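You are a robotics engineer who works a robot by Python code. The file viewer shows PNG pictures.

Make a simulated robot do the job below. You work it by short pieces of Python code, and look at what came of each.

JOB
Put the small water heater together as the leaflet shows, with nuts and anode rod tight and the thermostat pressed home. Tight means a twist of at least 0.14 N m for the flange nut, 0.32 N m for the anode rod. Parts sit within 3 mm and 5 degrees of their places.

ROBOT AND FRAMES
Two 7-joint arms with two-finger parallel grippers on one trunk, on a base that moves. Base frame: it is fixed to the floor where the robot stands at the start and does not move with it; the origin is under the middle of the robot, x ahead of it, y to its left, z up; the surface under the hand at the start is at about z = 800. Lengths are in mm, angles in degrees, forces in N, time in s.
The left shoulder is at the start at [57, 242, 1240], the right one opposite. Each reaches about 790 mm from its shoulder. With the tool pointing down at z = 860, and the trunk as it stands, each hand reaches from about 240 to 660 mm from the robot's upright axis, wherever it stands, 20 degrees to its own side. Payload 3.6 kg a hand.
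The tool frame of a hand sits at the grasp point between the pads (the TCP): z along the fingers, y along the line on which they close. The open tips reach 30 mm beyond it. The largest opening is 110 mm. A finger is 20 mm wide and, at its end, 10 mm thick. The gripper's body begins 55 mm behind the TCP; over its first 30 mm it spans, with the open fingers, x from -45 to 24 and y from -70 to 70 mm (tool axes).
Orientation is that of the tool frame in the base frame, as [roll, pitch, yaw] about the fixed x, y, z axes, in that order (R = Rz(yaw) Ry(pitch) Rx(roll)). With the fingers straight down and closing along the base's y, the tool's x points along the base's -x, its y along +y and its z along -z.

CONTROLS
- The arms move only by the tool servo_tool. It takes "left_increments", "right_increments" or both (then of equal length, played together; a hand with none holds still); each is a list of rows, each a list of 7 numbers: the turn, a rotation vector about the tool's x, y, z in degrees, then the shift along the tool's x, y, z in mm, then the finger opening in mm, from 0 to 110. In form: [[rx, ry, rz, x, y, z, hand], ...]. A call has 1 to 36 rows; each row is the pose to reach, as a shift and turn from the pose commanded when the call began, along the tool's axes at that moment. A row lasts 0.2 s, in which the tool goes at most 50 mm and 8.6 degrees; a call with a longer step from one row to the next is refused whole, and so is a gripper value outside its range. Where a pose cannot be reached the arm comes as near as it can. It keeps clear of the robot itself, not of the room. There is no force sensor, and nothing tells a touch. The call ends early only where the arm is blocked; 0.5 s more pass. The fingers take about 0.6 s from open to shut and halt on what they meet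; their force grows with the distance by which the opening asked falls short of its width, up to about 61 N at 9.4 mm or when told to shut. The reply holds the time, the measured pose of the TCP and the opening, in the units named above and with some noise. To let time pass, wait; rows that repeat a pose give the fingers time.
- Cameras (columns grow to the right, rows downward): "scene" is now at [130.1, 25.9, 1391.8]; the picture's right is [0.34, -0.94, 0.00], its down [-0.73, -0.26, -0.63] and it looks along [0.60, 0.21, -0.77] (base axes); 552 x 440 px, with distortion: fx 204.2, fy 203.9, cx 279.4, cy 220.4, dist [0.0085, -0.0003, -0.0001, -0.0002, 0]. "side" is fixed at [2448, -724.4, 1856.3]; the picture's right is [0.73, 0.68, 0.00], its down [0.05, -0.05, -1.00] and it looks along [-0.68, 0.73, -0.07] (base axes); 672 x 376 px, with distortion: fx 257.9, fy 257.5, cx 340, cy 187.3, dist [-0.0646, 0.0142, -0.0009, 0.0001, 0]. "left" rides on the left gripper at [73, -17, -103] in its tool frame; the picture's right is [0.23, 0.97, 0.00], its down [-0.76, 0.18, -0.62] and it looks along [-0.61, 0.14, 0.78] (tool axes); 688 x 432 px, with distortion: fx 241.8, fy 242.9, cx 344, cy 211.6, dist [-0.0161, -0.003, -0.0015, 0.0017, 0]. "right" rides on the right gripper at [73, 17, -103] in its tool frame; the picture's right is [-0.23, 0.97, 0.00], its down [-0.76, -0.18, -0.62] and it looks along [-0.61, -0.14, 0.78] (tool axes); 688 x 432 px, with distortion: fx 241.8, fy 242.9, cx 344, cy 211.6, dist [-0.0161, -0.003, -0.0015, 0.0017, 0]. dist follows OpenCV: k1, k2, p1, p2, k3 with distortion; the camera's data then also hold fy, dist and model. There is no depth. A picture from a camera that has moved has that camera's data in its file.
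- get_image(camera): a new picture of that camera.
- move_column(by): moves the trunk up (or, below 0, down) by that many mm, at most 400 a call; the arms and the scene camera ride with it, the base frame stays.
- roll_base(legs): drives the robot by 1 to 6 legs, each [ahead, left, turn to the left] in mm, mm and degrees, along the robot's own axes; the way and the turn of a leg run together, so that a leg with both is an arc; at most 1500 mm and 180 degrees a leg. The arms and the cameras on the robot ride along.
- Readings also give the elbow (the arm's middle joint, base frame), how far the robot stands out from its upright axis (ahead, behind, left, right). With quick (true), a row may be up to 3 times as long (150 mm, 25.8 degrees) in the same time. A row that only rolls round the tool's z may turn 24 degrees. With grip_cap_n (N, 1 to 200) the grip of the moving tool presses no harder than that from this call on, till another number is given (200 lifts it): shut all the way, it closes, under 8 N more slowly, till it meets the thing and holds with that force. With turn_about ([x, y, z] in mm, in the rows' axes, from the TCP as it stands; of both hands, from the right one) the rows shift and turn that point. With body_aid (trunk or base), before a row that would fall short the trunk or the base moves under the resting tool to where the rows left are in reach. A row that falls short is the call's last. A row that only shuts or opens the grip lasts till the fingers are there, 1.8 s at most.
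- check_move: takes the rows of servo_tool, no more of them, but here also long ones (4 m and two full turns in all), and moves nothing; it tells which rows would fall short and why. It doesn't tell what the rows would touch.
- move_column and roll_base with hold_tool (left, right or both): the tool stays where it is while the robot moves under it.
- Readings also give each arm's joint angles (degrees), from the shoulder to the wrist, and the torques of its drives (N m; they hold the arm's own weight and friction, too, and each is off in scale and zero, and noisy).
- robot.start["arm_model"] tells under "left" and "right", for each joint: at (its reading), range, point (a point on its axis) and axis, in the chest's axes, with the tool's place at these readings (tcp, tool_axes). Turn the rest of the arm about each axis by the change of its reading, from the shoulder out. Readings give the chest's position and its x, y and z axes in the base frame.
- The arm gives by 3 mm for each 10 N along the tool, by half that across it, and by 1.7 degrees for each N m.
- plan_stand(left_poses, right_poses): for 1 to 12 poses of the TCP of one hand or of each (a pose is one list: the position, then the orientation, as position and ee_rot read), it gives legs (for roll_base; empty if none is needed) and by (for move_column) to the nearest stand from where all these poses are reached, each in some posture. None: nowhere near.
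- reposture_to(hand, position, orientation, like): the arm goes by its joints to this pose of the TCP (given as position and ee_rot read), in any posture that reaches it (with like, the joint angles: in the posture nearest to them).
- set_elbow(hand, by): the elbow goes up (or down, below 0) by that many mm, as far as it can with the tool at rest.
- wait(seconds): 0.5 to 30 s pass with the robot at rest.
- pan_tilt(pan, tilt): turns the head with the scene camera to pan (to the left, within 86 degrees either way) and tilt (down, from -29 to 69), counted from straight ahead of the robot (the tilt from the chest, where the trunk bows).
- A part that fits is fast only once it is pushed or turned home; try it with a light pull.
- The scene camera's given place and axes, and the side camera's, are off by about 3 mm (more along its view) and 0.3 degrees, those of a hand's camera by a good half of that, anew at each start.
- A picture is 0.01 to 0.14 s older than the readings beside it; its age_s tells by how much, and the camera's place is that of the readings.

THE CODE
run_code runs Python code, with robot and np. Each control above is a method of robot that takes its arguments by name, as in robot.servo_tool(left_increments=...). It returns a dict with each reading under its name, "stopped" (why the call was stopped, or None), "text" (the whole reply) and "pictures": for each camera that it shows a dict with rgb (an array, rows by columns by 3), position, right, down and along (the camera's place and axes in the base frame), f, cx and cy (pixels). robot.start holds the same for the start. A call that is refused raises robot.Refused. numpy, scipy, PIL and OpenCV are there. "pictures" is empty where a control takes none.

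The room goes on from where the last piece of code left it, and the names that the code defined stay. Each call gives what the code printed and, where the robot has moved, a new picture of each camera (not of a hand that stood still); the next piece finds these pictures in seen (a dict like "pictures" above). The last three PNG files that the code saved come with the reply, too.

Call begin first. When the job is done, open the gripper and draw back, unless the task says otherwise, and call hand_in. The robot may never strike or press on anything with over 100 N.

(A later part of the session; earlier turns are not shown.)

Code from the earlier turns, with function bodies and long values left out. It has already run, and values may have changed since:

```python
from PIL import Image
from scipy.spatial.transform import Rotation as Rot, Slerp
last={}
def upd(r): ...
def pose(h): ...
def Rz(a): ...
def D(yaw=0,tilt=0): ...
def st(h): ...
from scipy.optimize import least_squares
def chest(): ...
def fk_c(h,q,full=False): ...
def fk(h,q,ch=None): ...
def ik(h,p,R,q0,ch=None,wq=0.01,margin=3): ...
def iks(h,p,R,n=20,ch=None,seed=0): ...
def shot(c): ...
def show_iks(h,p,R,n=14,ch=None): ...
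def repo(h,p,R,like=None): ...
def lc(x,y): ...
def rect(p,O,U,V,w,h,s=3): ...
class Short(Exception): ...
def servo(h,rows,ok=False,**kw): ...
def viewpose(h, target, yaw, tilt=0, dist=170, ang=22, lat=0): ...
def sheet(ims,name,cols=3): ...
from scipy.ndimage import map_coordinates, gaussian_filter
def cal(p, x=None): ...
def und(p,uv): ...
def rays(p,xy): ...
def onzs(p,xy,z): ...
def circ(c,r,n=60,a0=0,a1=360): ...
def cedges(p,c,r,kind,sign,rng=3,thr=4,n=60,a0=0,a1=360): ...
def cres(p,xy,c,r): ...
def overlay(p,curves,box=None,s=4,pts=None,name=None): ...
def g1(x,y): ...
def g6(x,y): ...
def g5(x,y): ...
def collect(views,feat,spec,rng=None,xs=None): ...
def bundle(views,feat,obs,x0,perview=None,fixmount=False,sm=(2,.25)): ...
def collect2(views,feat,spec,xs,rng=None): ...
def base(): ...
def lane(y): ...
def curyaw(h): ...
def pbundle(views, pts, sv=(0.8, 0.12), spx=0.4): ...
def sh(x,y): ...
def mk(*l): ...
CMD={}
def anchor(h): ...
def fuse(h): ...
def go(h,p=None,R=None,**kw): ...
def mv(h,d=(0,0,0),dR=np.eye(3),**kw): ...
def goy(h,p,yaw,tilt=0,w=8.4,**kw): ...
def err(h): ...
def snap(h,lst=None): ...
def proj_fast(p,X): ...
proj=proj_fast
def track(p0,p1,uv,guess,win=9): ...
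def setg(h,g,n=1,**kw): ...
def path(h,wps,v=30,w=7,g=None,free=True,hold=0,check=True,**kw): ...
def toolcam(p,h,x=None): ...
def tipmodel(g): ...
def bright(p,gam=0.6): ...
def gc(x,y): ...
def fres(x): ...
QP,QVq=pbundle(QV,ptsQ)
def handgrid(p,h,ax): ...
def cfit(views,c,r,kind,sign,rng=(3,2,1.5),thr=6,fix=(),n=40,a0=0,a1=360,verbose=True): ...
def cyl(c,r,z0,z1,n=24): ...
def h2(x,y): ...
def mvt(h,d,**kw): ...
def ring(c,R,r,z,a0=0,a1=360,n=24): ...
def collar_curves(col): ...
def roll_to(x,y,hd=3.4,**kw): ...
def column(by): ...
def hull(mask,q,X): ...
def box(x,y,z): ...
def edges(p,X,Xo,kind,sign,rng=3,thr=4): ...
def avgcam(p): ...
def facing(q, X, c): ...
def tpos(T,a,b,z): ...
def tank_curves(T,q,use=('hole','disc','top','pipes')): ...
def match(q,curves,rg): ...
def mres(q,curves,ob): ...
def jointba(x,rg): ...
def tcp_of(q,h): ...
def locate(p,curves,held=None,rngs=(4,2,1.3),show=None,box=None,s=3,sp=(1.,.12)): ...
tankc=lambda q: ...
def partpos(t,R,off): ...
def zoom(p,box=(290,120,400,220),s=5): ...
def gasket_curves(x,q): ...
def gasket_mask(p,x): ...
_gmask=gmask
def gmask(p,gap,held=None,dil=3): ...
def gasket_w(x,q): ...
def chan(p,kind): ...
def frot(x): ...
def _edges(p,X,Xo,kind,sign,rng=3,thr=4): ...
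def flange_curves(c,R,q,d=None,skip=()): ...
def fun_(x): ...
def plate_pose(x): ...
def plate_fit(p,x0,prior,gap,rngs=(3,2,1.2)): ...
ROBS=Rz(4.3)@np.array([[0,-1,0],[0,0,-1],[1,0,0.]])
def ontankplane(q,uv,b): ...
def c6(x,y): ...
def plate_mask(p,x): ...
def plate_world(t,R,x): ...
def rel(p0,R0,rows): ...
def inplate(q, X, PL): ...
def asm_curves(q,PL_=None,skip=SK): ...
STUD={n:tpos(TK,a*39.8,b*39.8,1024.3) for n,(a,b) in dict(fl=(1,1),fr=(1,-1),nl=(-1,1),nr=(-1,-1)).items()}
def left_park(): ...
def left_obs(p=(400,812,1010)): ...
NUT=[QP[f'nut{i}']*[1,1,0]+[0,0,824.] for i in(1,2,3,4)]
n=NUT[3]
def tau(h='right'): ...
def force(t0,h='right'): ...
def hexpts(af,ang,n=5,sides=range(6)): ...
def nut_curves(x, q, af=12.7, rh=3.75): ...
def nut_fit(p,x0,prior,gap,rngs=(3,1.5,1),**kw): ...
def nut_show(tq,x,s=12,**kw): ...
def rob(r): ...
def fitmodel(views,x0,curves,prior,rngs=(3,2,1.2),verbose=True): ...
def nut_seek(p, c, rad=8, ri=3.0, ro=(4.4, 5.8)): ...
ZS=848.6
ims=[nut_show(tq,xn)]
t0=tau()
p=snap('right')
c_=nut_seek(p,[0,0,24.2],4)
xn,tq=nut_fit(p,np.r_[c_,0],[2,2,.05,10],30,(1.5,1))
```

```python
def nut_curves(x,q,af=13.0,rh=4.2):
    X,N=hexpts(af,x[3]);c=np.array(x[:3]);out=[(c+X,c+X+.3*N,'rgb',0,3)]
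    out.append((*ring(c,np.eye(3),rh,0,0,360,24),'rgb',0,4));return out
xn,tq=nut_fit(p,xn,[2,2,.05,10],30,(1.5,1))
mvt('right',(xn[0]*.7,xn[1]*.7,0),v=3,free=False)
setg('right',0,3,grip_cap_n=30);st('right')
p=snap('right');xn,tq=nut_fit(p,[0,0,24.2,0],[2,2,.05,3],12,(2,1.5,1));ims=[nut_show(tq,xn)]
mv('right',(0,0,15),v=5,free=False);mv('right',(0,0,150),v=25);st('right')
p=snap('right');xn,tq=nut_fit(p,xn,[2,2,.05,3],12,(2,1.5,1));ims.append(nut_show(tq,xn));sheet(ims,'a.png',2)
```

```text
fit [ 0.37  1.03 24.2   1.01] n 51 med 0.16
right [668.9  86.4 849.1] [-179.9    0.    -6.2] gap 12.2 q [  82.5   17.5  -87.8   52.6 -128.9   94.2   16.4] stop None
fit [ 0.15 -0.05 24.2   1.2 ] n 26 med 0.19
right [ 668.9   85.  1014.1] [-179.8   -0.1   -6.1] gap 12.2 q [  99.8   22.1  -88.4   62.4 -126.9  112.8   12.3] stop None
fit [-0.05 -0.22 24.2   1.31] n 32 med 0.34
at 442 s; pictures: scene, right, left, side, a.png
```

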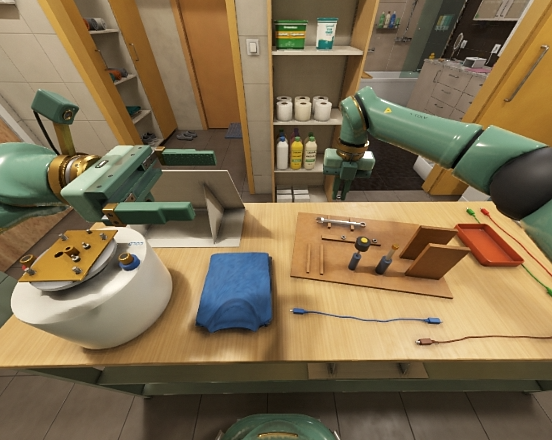

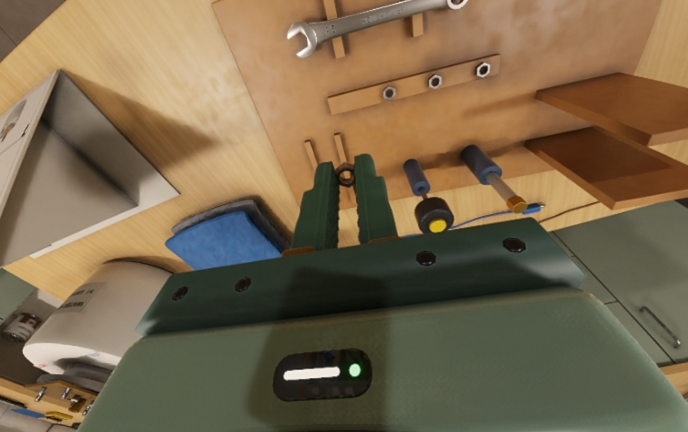

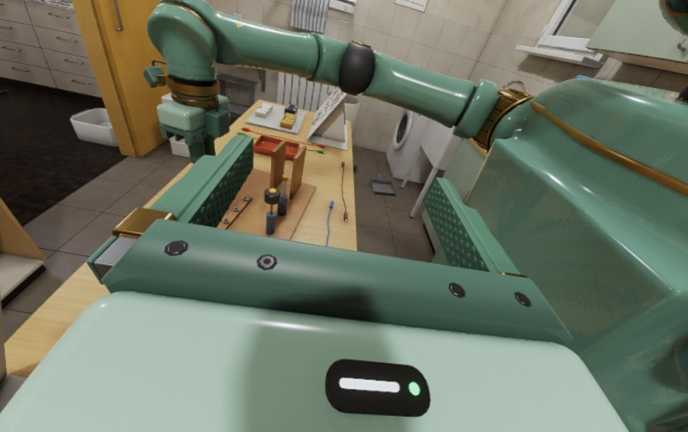

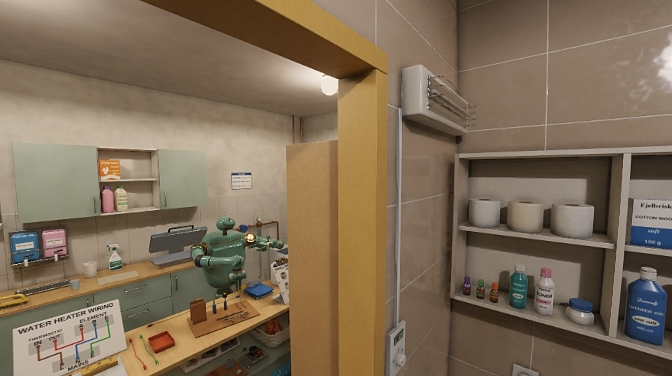

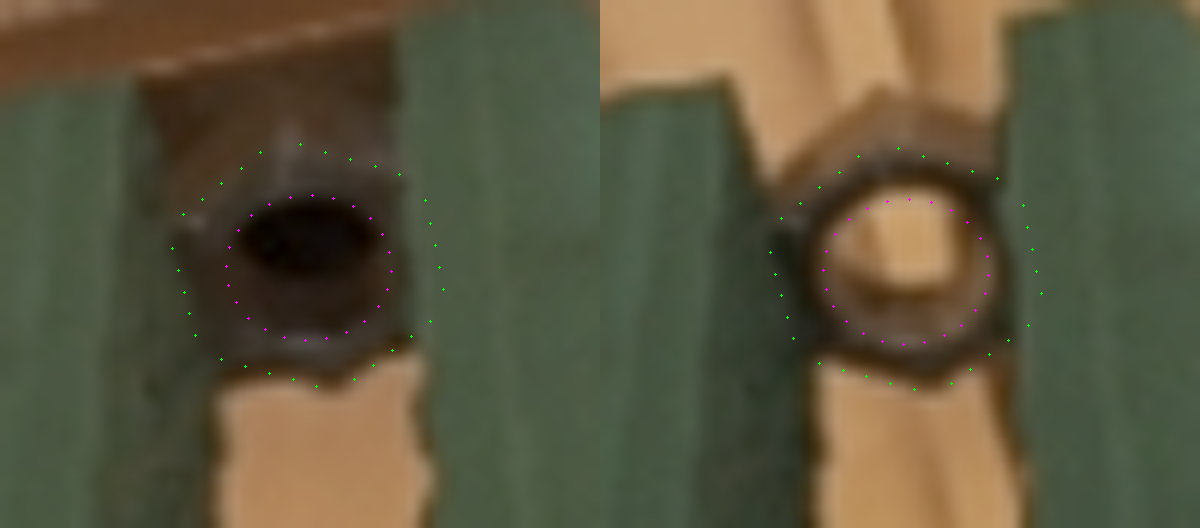

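```python
def to_tank(obs=True):
    go('right',[500,CMD['right'][0][1],1030],D(-180),v=30)
    column(1310-last['chest position'][2])
    assert pose('left')[0][2]>1200 and pose('right')[0][2]>1110
    roll_to(lane(720)-8,715)
    if obs:
        go('left',[390,860,1150],ROBS,v=25);left_obs()
    st('left');st('right')
to_tank()
S_=STUD['fl']
goy('right',[S_[0],S_[1],1120],10);st('right')
go('right',[S_[0],S_[1],1075],D(10),v=12)
go('right',[S_[0],S_[1],1064],D(10),v=4);st('right')
heldnut=cyl([0,0],8,23,31)
p=snap('right');q,t,R=locate(p,asm_curves,heldnut,show='a.png',s=4)
pl=snap('left');Image.fromarray(zoom(pl,(240,30,400,140),8)).save('b.png')
```

```text
chest [72.1, 223.8, 1308.6] None
base [  3.9 718.5   3.6] None [542.0, 316.0, 568.0, 472.0]
left [ 398.8  811.4 1008.8] [ 42.  -89.8  52.3] gap 109.4 q [  22.9   35.   -42.5   90.6  -64.1   64.9 -115.5] stop None
right [ 459.   585.9 1152.6] [179.8  -0.2   0.5] gap 12.2 q [  98.4   38.2  -89.9  105.4 -122.7  112.6   33.5] stop None
right [ 465.2  683.2 1119.6] [ 179.9    0.1 -169.7] gap 12.2 q [ 106.8   19.5 -107.1   94.3 -105.3   91.5 -142.3] stop None
right [ 464.2  684.8 1064.4] [ 179.9    0.1 -169.8] gap 12.2 q [ 100.8   18.6 -109.5   93.4 -108.8   86.1 -138.8] stop None
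located [ 464.42  684.92 1064.45] rot [ 0.12  0.02 -0.05] minus cmd [-0.32 -0.23  0.35] n 135 med 0.18
at 463 s; pictures: scene, right, left, side, a.png, b.png
```

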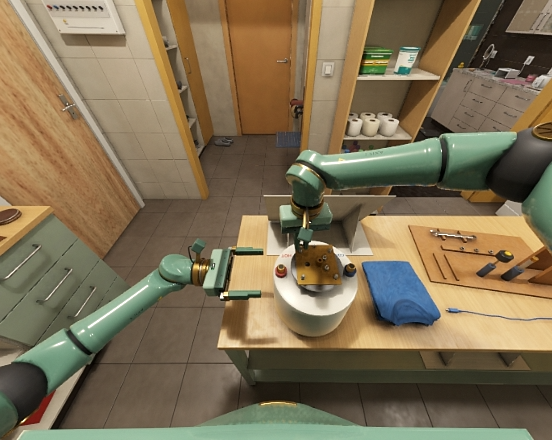

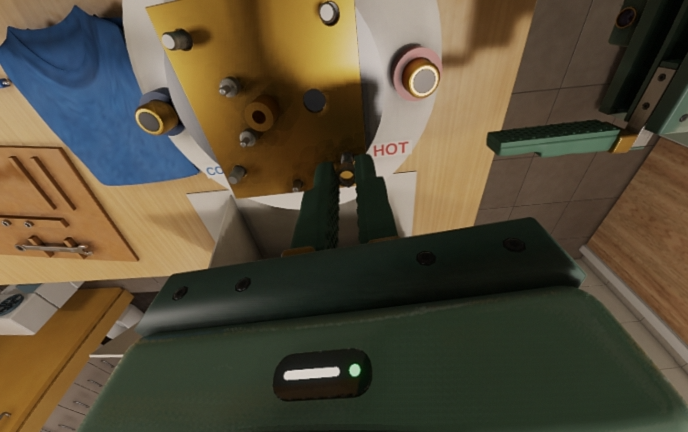

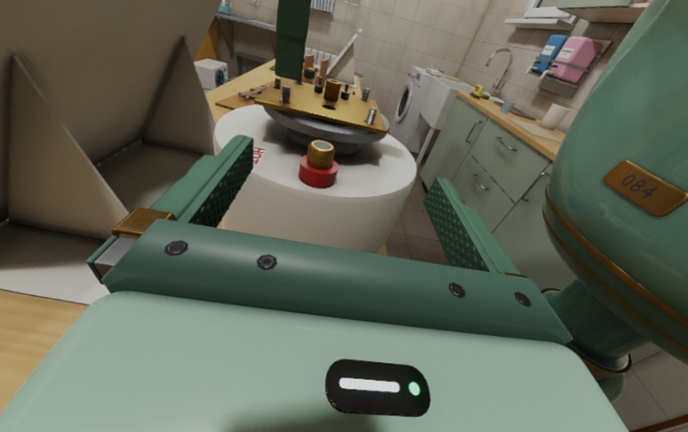

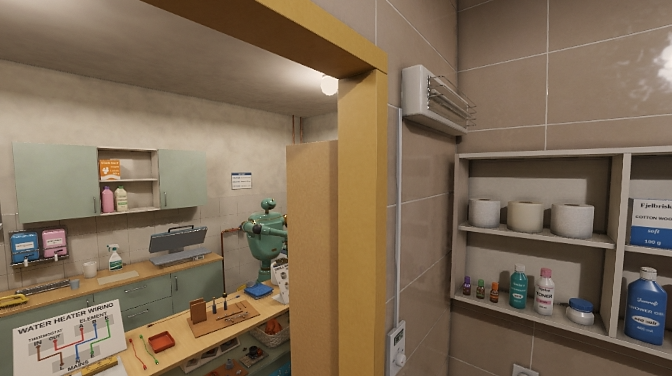

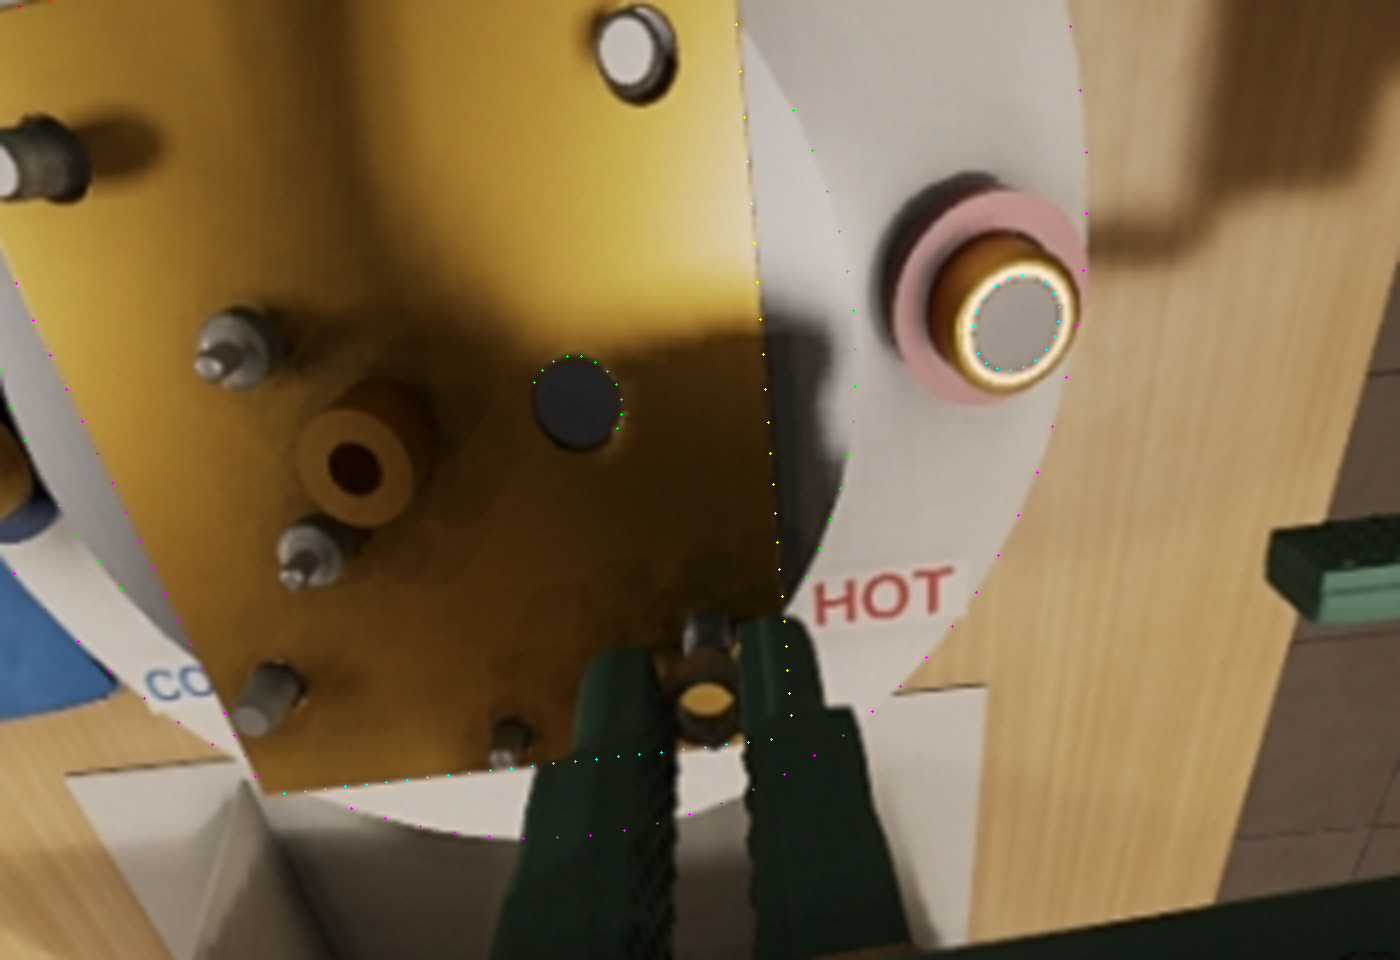

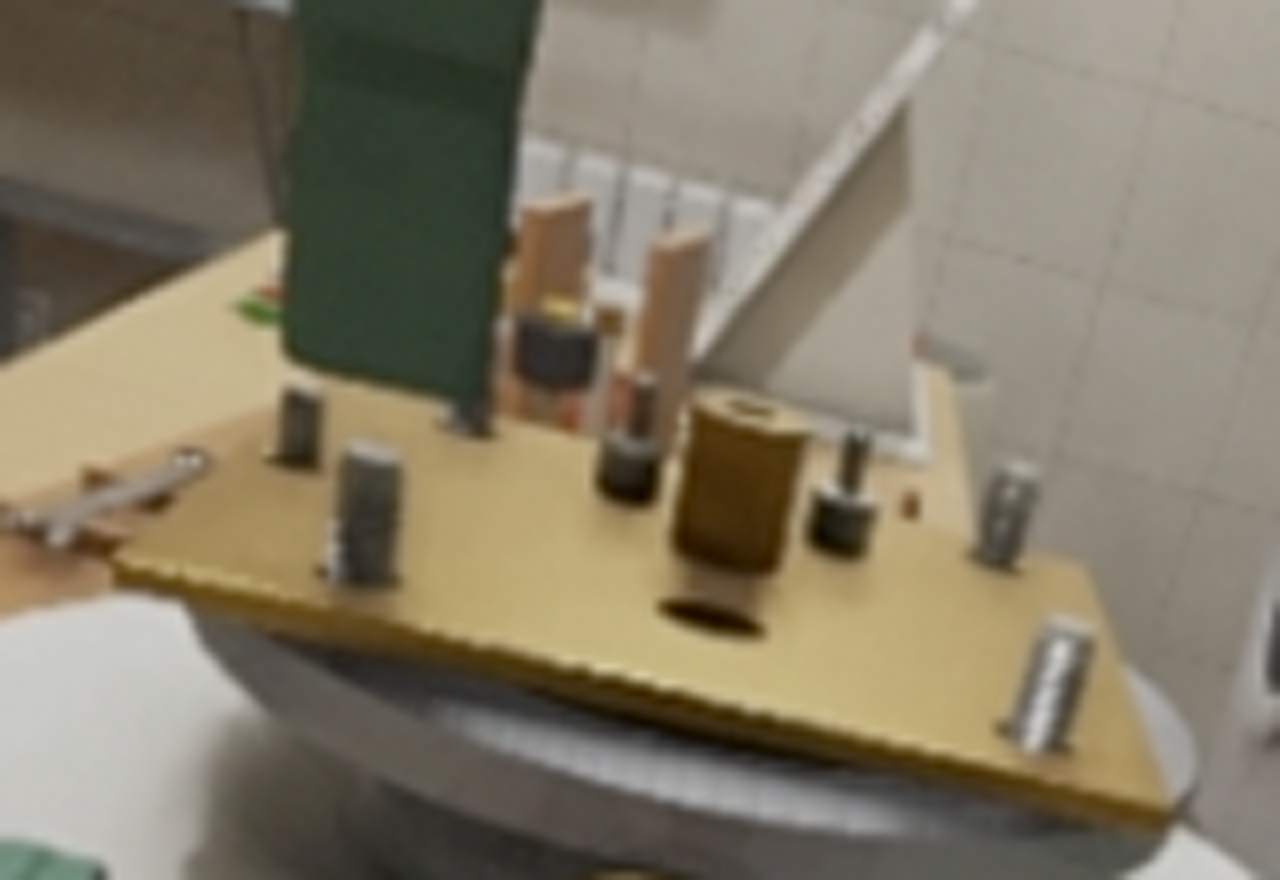

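```python
def qlocate(p,curves,held=None,**kw):
    import io,contextlib
    with contextlib.redirect_stdout(io.StringIO()): return locate(p,curves,held,**kw)
def look(held=None,curves=None):
    p=snap('right');q,t,R=qlocate(p,curves or asm_curves,held);return p,q,t,R
noff=np.array([0.2,0,30.7])
def center_over(S_,off,hz,held,tol=.35,n=4):
    global t,R,p,q
    for i in range(n):
        e=S_+[0,0,hz]-partpos(t,R,off)
        if i>0 and np.linalg.norm(e[:2])<tol: break
        e[:2]*=.7;mv('right',e,v=3,free=False);p,q,t,R=look(held);print('  part - target',partpos(t,R,off)-S_)
center_over(S_,noff,2.5,heldnut)
mv('right',(0,0,-1),free=False);p,q,t,R=look(heldnut);t0=tau();ims=[]
for i in range(8):
    mv('right',(0,0,-1),free=False);p,q,t,R=look(heldnut);F=force(t0)
    print('nut bottom - stud top',partpos(t,R,noff)-S_,'z-cmd %.1f'%(t[2]-CMD['right'][0][2]),'F',F);ims.append(zoom(p,(320,140,372,200),7))
    if F[2]>4: break
sheet(ims,'a.png',4)
pl=snap('left');Image.fromarray(zoom(pl,(240,30,400,140),8)).save('b.png')
```

```text
part - target [ 0.15 -0.12  2.54]
nut bottom - stud top [-0.57  0.14  0.19] z-cmd 0.0 F [-0.03  0.41  0.05]
nut bottom - stud top [-0.15  0.27 -0.28] z-cmd 0.6 F [0.01 0.3  0.02]
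nut bottom - stud top [-0.67  0.3  -0.77] z-cmd 1.1 F [-0.07  0.72  0.09]
nut bottom - stud top [-0.46  0.23 -1.71] z-cmd 1.1 F [ 0.52  0.2  -0.12]
nut bottom - stud top [-0.13  0.45 -3.14] z-cmd 0.7 F [-0.04  0.42 -0.02]
nut bottom - stud top [-0.42  0.41 -3.68] z-cmd 1.2 F [0.36 0.42 0.23]
nut bottom - stud top [-0.05  0.55 -5.15] z-cmd 0.7 F [-0.02  0.58 -0.27]
nut bottom - stud top [ 0.2  -0.24 -6.02] z-cmd 0.8 F [ 0.13  0.26 -0.03]
at 474 s; pictures: scene, right, side, a.png, b.png
```

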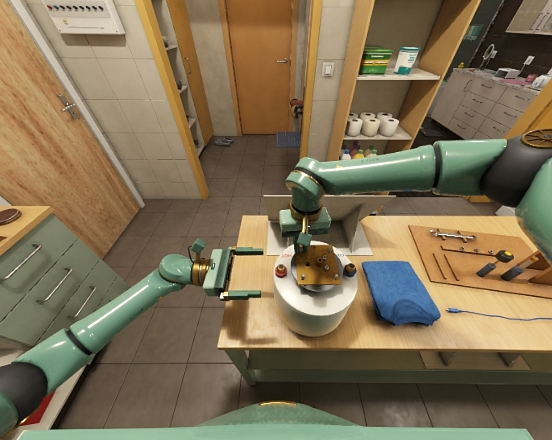

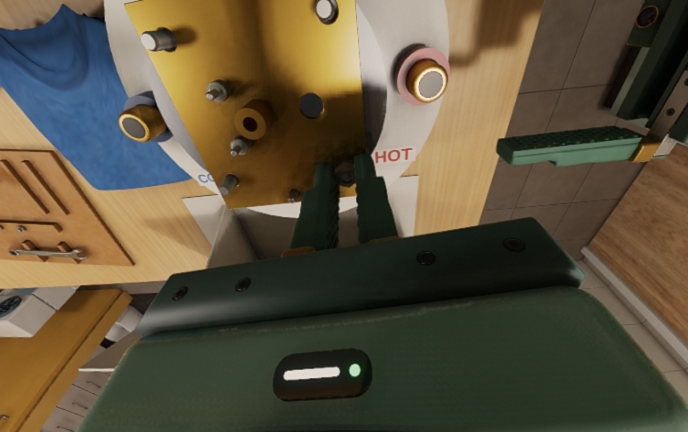

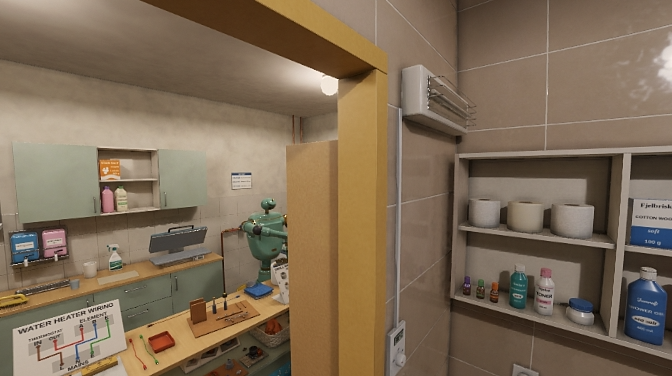

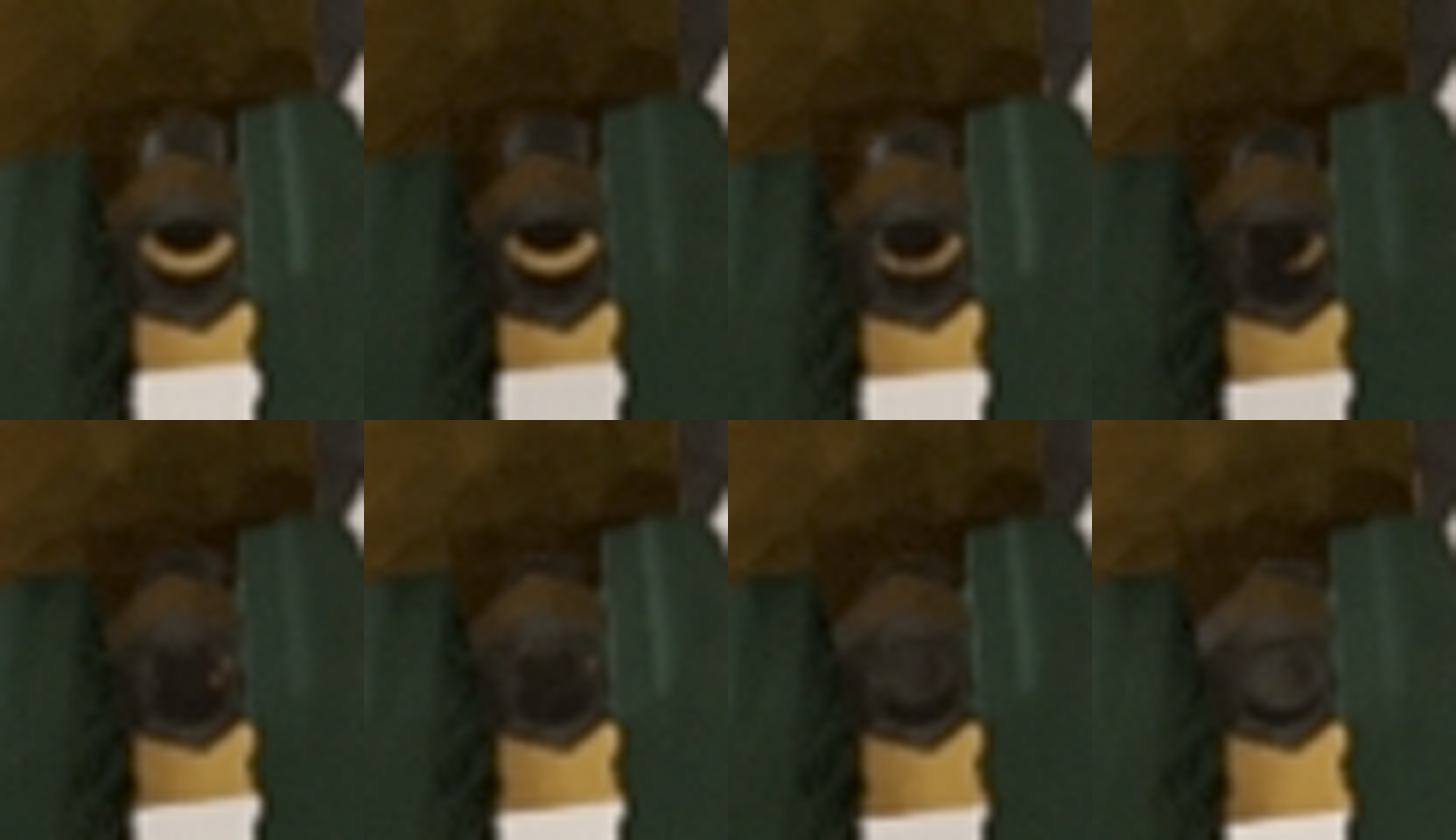

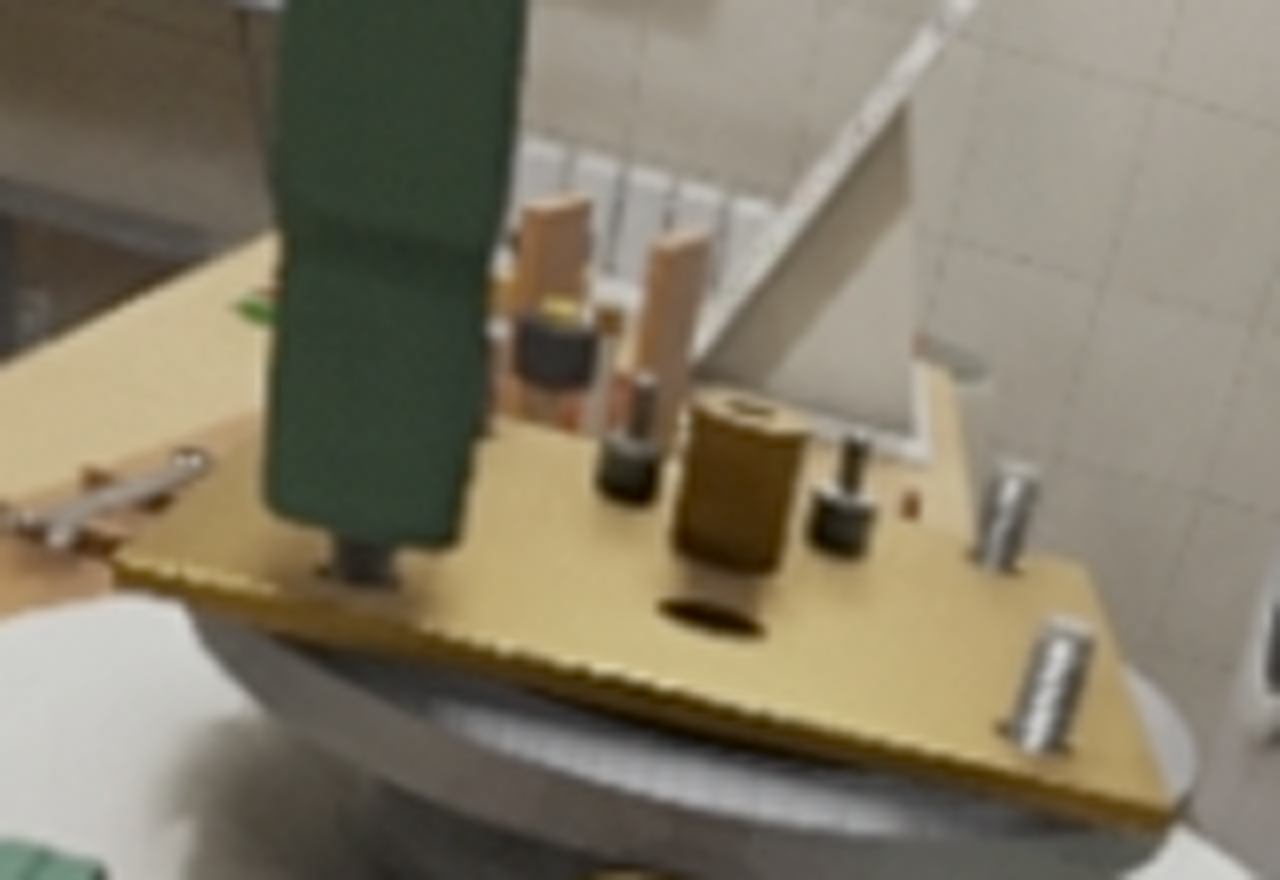

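```python
ims=[]
for i in range(9):
    mv('right',(0,0,-1),free=False);p,q,t,R=look(heldnut);F=force(t0)
    print('nut bottom - stud top',partpos(t,R,noff)-S_,'z-cmd %.1f'%(t[2]-CMD['right'][0][2]),'F',F,tau()[6]);ims.append(zoom(p,(320,140,372,200),7))
    if F[2]>4: break
sheet(ims,'a.png',4)
pl=snap('left');Image.fromarray(zoom(pl,(240,30,400,140),8)).save('b.png')
```

```text
nut bottom - stud top [-0.26 -0.09 -7.48] z-cmd 0.4 F [0.44 0.71 0.08] -0.08
nut bottom - stud top [-0.04  0.08 -8.63] z-cmd 0.2 F [ 1.57 -2.23 -1.28] -0.06
nut bottom - stud top [ 0.02  0.03 -8.69] z-cmd 1.2 F [ 1.88 -0.11  1.1 ] -0.1
nut bottom - stud top [ 0.02  0.1  -8.72] z-cmd 2.1 F [ 1.83 -0.08  3.53] -0.08
nut bottom - stud top [ 0.    0.09 -8.68] z-cmd 3.2 F [ 1.9  -0.47  5.59] -0.08
at 479 s; pictures: scene, side, a.png, b.png
```

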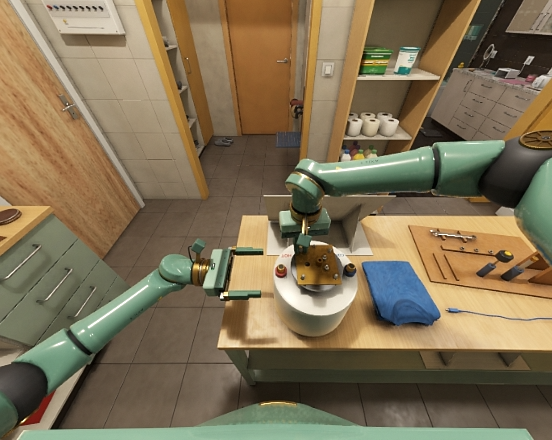

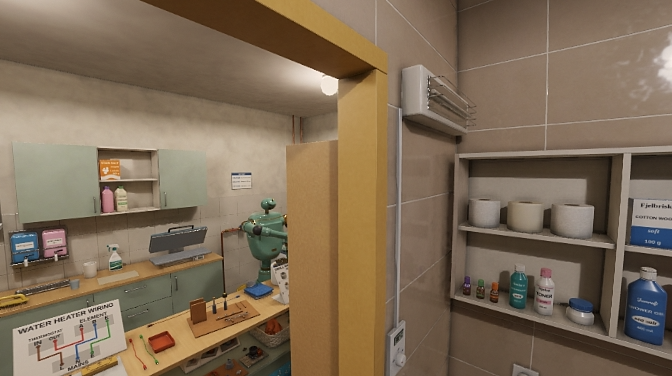

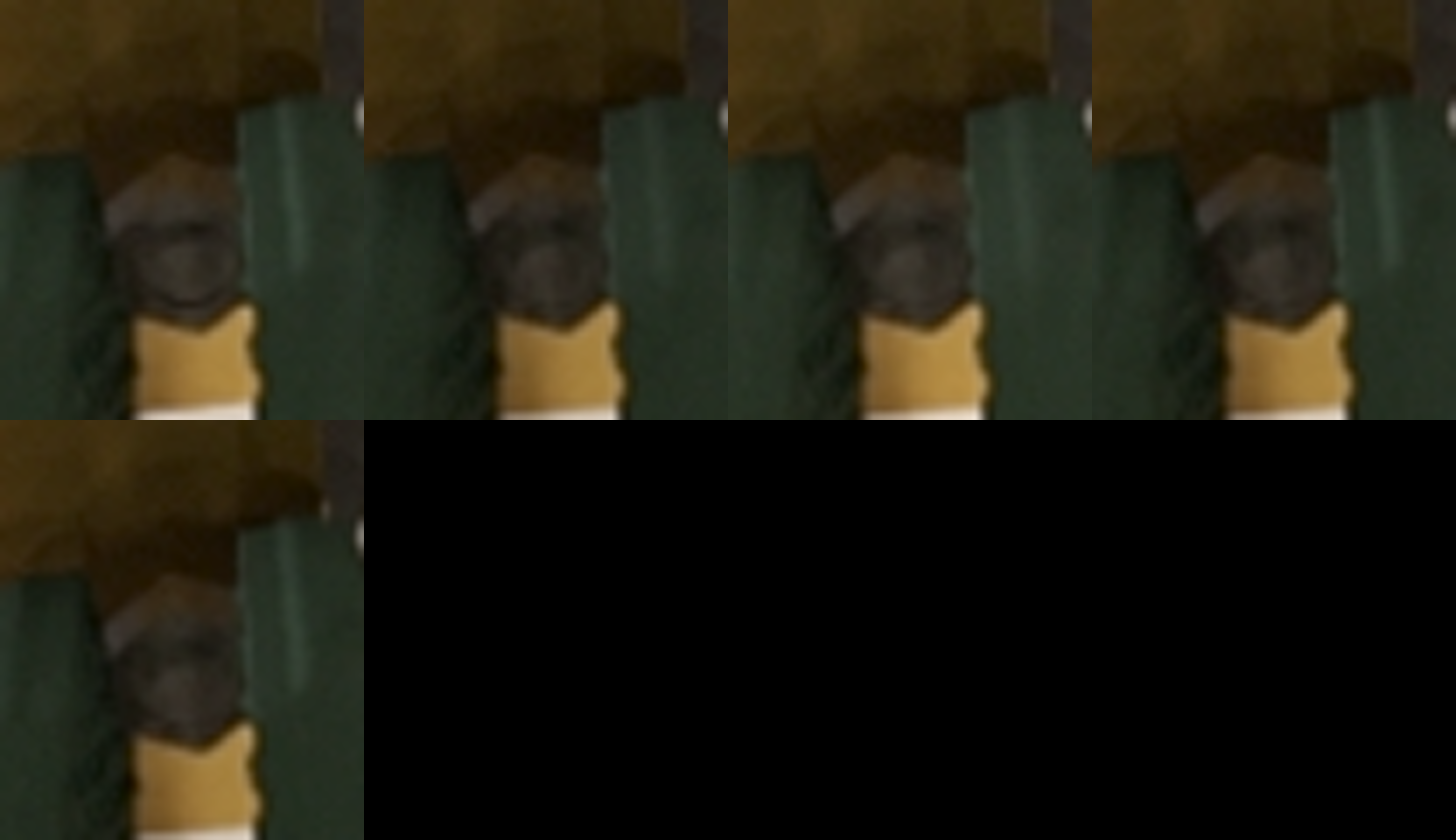

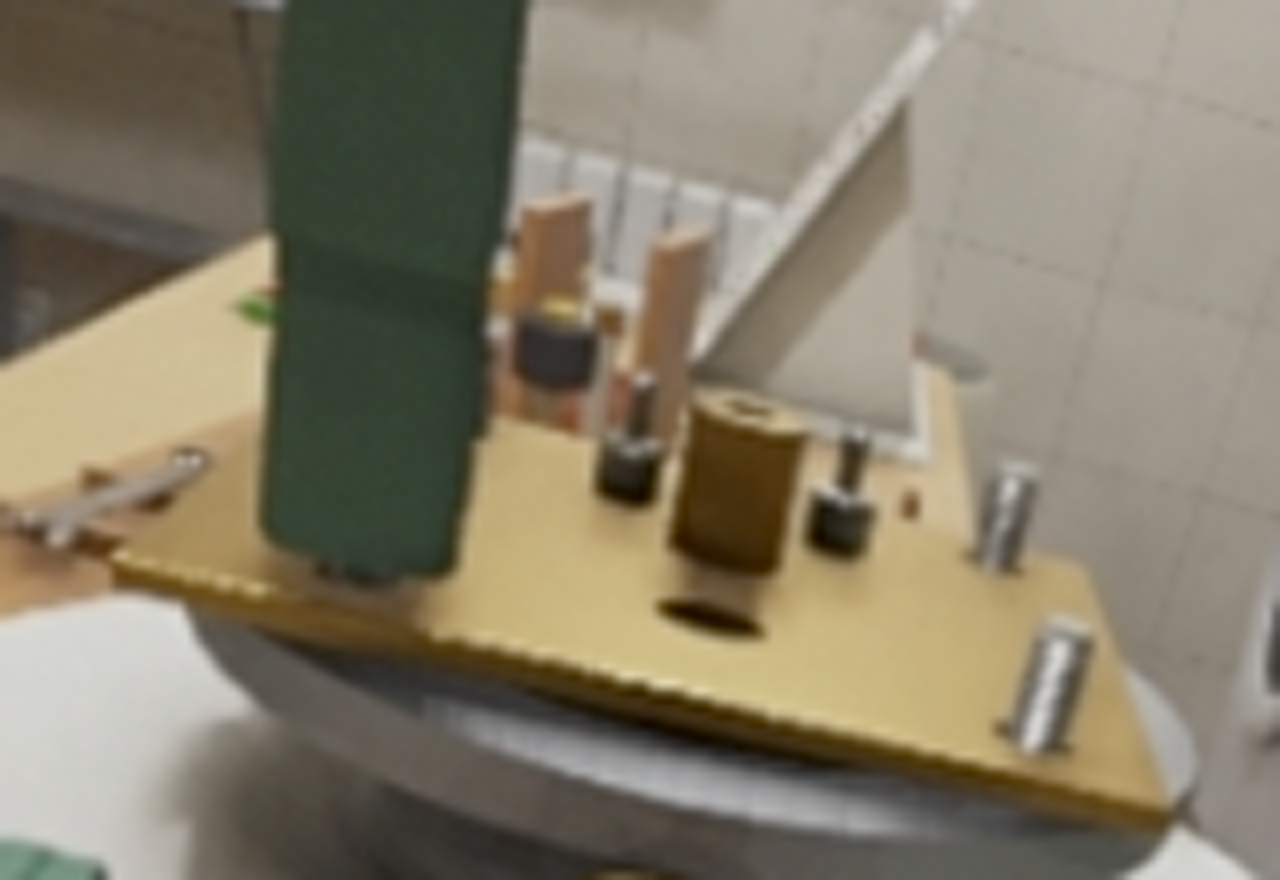

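```python
def turn(deg,dz=0,w=8.4,g=None,hold=0,**kw):
    # deg>0: clockwise seen from above
    p0,R0=CMD['right'];n=int(abs(deg)//90)+1
    return path('right',[(p0+[0,0,dz*i/n],Rz(-deg*i/n)@R0) for i in range(1,n+1)],w=w,g=g,free=False,hold=hold,**kw)
def t7(n=3):
    v=[tau()[6]]
    for i in range(n-1): upd(robot.wait(seconds=0.5));v.append(tau()[6])
    return np.mean(v)
def yawerr(R): return np.degrees(Rot.from_matrix(R@CMD['right'][1].T).as_rotvec()[2])
mv('right',(0,0,1),free=False)
ims=[]
for i in range(5):
    turn(60,-.2,w=6);p,q,t,R=look(heldnut)
    print('yaw %.0f'%curyaw('right'),'nut',partpos(t,R,noff)-S_,'z-cmd %.1f'%(t[2]-CMD['right'][0][2]),'t7 %.3f'%t7(),'lag %.2f'%yawerr(pose('right')[1]),'gap',last['right_finger_gap'],np.array(last['right_joint angles']));ims.append(zoom(p,(320,140,372,200),7))
    if abs(tau()[6])>.35: break
sheet(ims,'a.png',5)
pl=snap('left');Image.fromarray(zoom(pl,(240,30,400,140),8)).save('b.png')
```

```text
yaw -50 nut [ 0.24  0.19 -9.05] z-cmd 2.0 t7 -0.060 lag -0.15 gap 12.4 [  94.8   19.  -104.4   92.3 -116.5   91.1  -80.3]
yaw -110 nut [-0.07  0.27 -9.59] z-cmd 1.7 t7 -0.073 lag -0.15 gap 12.4 [  90.3   19.9  -98.4   92.4 -123.2   97.   -22.7]
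yaw -170 nut [-0.05  0.11 -9.74] z-cmd 1.7 t7 -0.067 lag -0.35 gap 12.4 [  84.    20.3  -90.2   92.1 -132.6  105.6   32.6]
yaw -230 nut [ -0.1    0.29 -10.25] z-cmd 1.4 t7 -0.077 lag -0.05 gap 12.4 [  76.8   19.7  -80.8   92.1 -144.3  115.6   85.7]
yaw -290 nut [  0.09   0.18 -10.51] z-cmd 1.3 t7 -0.107 lag -0.05 gap 12.4 [  74.7   19.7  -78.2   92.5 -147.3  117.8  144. ]
at 499 s; pictures: scene, right, side, a.png, b.png
```

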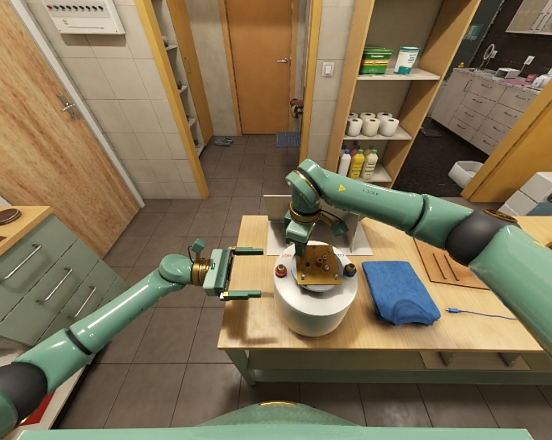

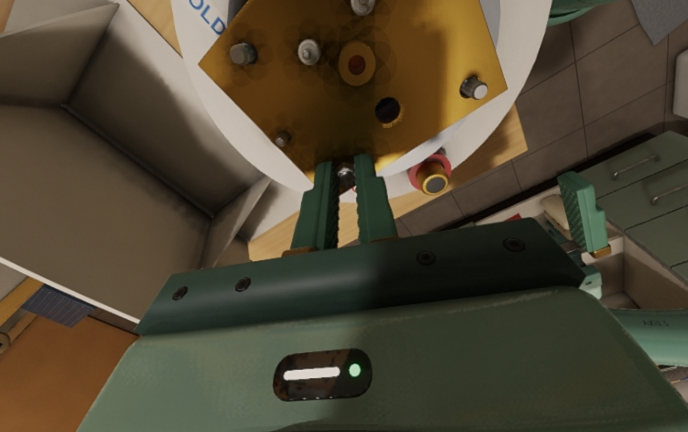

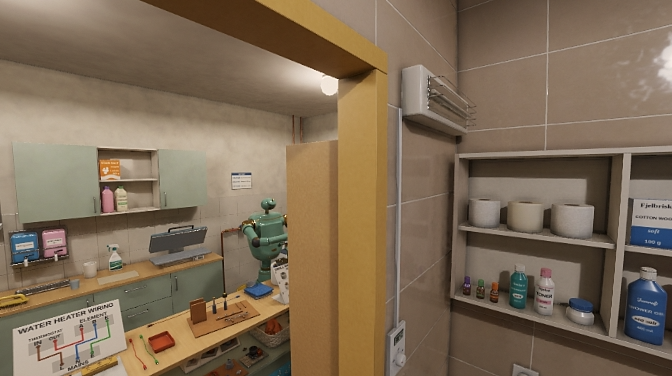

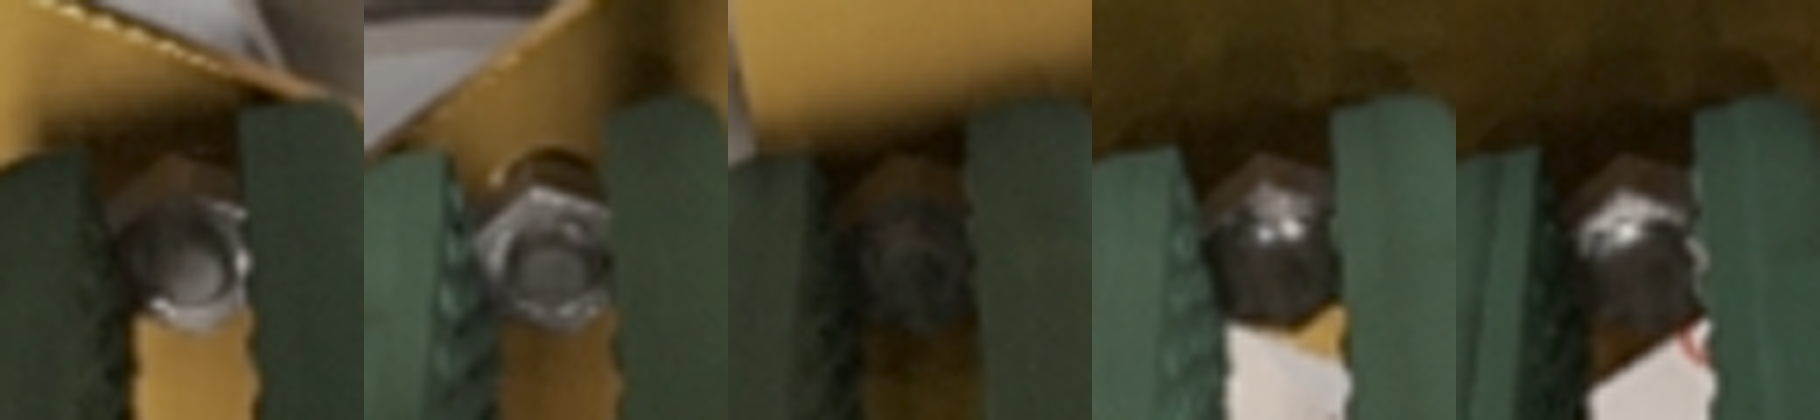

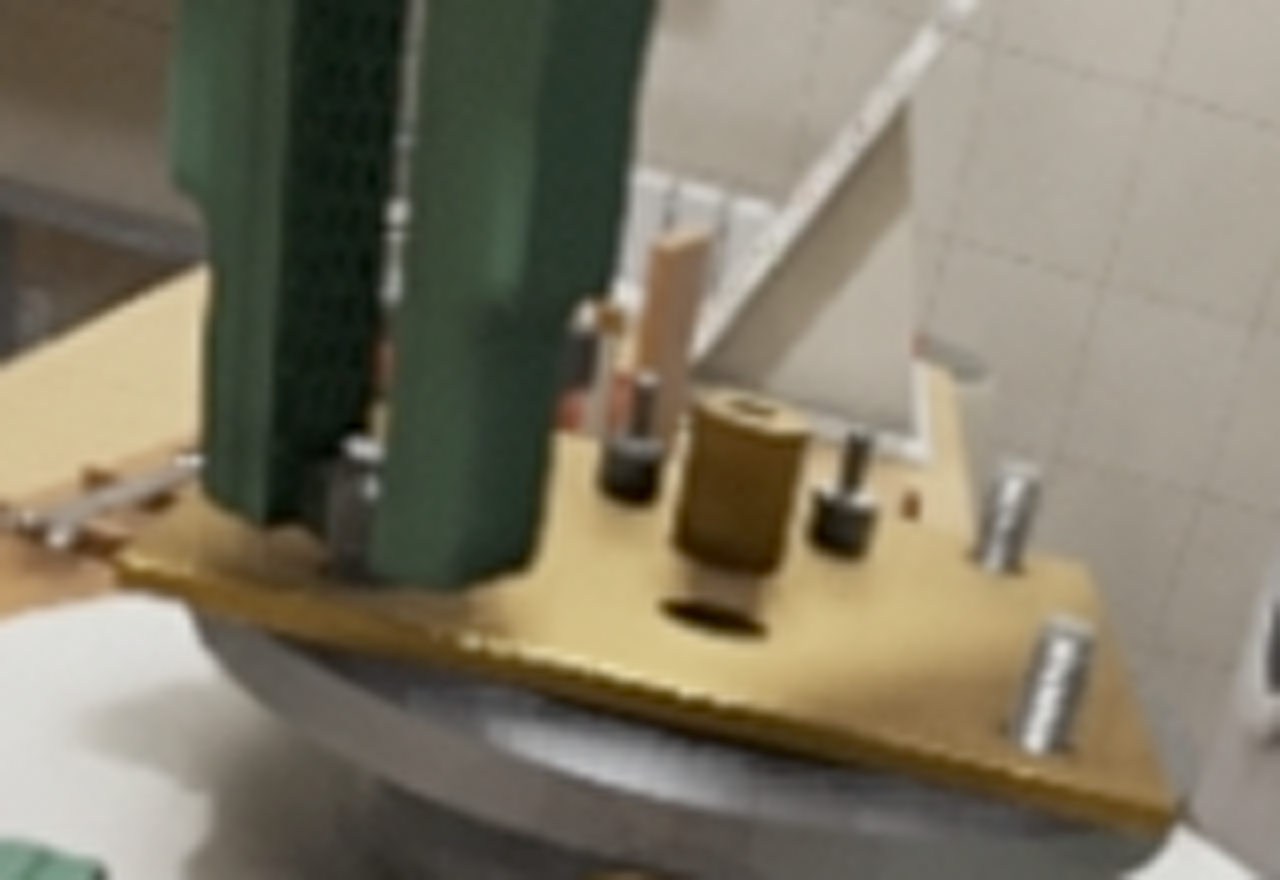

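```python
mv('right',(0,0,3),v=2,free=False);p,q,t,R=look(heldnut);print('pull: nut',partpos(t,R,noff)-S_,'z-cmd %.1f'%(t[2]-CMD['right'][0][2]))
mv('right',(0,0,-2.2),v=2,free=False)
def regrip(S_,back,zn,cap=61,opening=24,off=None,held=None):
    # open, roll back, centre on the axis with the part's lower face at height zn, close
    global p,q,t,R
    off=np.array([0,0,30.7]) if off is None else off;held=heldnut if held is None else held
    setg('right',opening,2)
    if back: turn(-back,w=20)
    p,q,t,R=look(held)
    for i in range(3):
        e=np.r_[S_[:2],zn]-partpos(t,R,off)
        if np.linalg.norm(e[:2])<.45 and abs(e[2])<.5: break
        mv('right',e*.7,v=3,free=False);p,q,t,R=look(held)
    print('  regrip error',np.r_[S_[:2],zn]-partpos(t,R,off));im=zoom(p,(320,140,372,200),7)
    setg('right',0,3,grip_cap_n=cap);print('  gap',last['right_finger_gap'])
    return im
ims=[regrip(S_,300,S_[2]-10.4,40)]
p,q,t,R=look(heldnut);ims.append(zoom(p,(320,140,372,200),7));print(partpos(t,R,noff)-S_,t7())
for i in range(5):
    turn(60,-.33,w=6);p,q,t,R=look(heldnut);tt=t7(2)
    print('yaw %.0f'%curyaw('right'),'nut',partpos(t,R,noff)-S_,'z-cmd %.1f'%(t[2]-CMD['right'][0][2]),'t7 %.3f'%tt,'lag %.2f'%yawerr(pose('right')[1]),'gap',last['right_finger_gap']);ims.append(zoom(p,(320,140,372,200),7))
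    if abs(tt+.075)>.06: break
sheet(ims,'a.png',5)
```

```text
pull: nut [  0.07   0.18 -10.48] z-cmd -1.6
  regrip error [-0.05 -0.03 -0.17]
  gap 12.3
[ 0.32  0.01 -9.93] -0.07333333333333335
yaw -50 nut [  0.35   0.03 -10.06] z-cmd 1.4 t7 -0.075 lag -0.45 gap 12.3
yaw -110 nut [ -0.11  -0.   -10.59] z-cmd 1.2 t7 -0.100 lag -0.35 gap 12.3
yaw -170 nut [ -0.27  -0.03 -10.8 ] z-cmd 1.3 t7 -0.060 lag -0.25 gap 12.3
yaw -230 nut [ -0.33   0.46 -11.13] z-cmd 1.3 t7 -0.110 lag 0.15 gap 12.3
yaw -290 nut [  0.13   0.29 -11.39] z-cmd 1.4 t7 -0.110 lag 0.05 gap 12.3
at 527 s; pictures: scene, side, a.png
```

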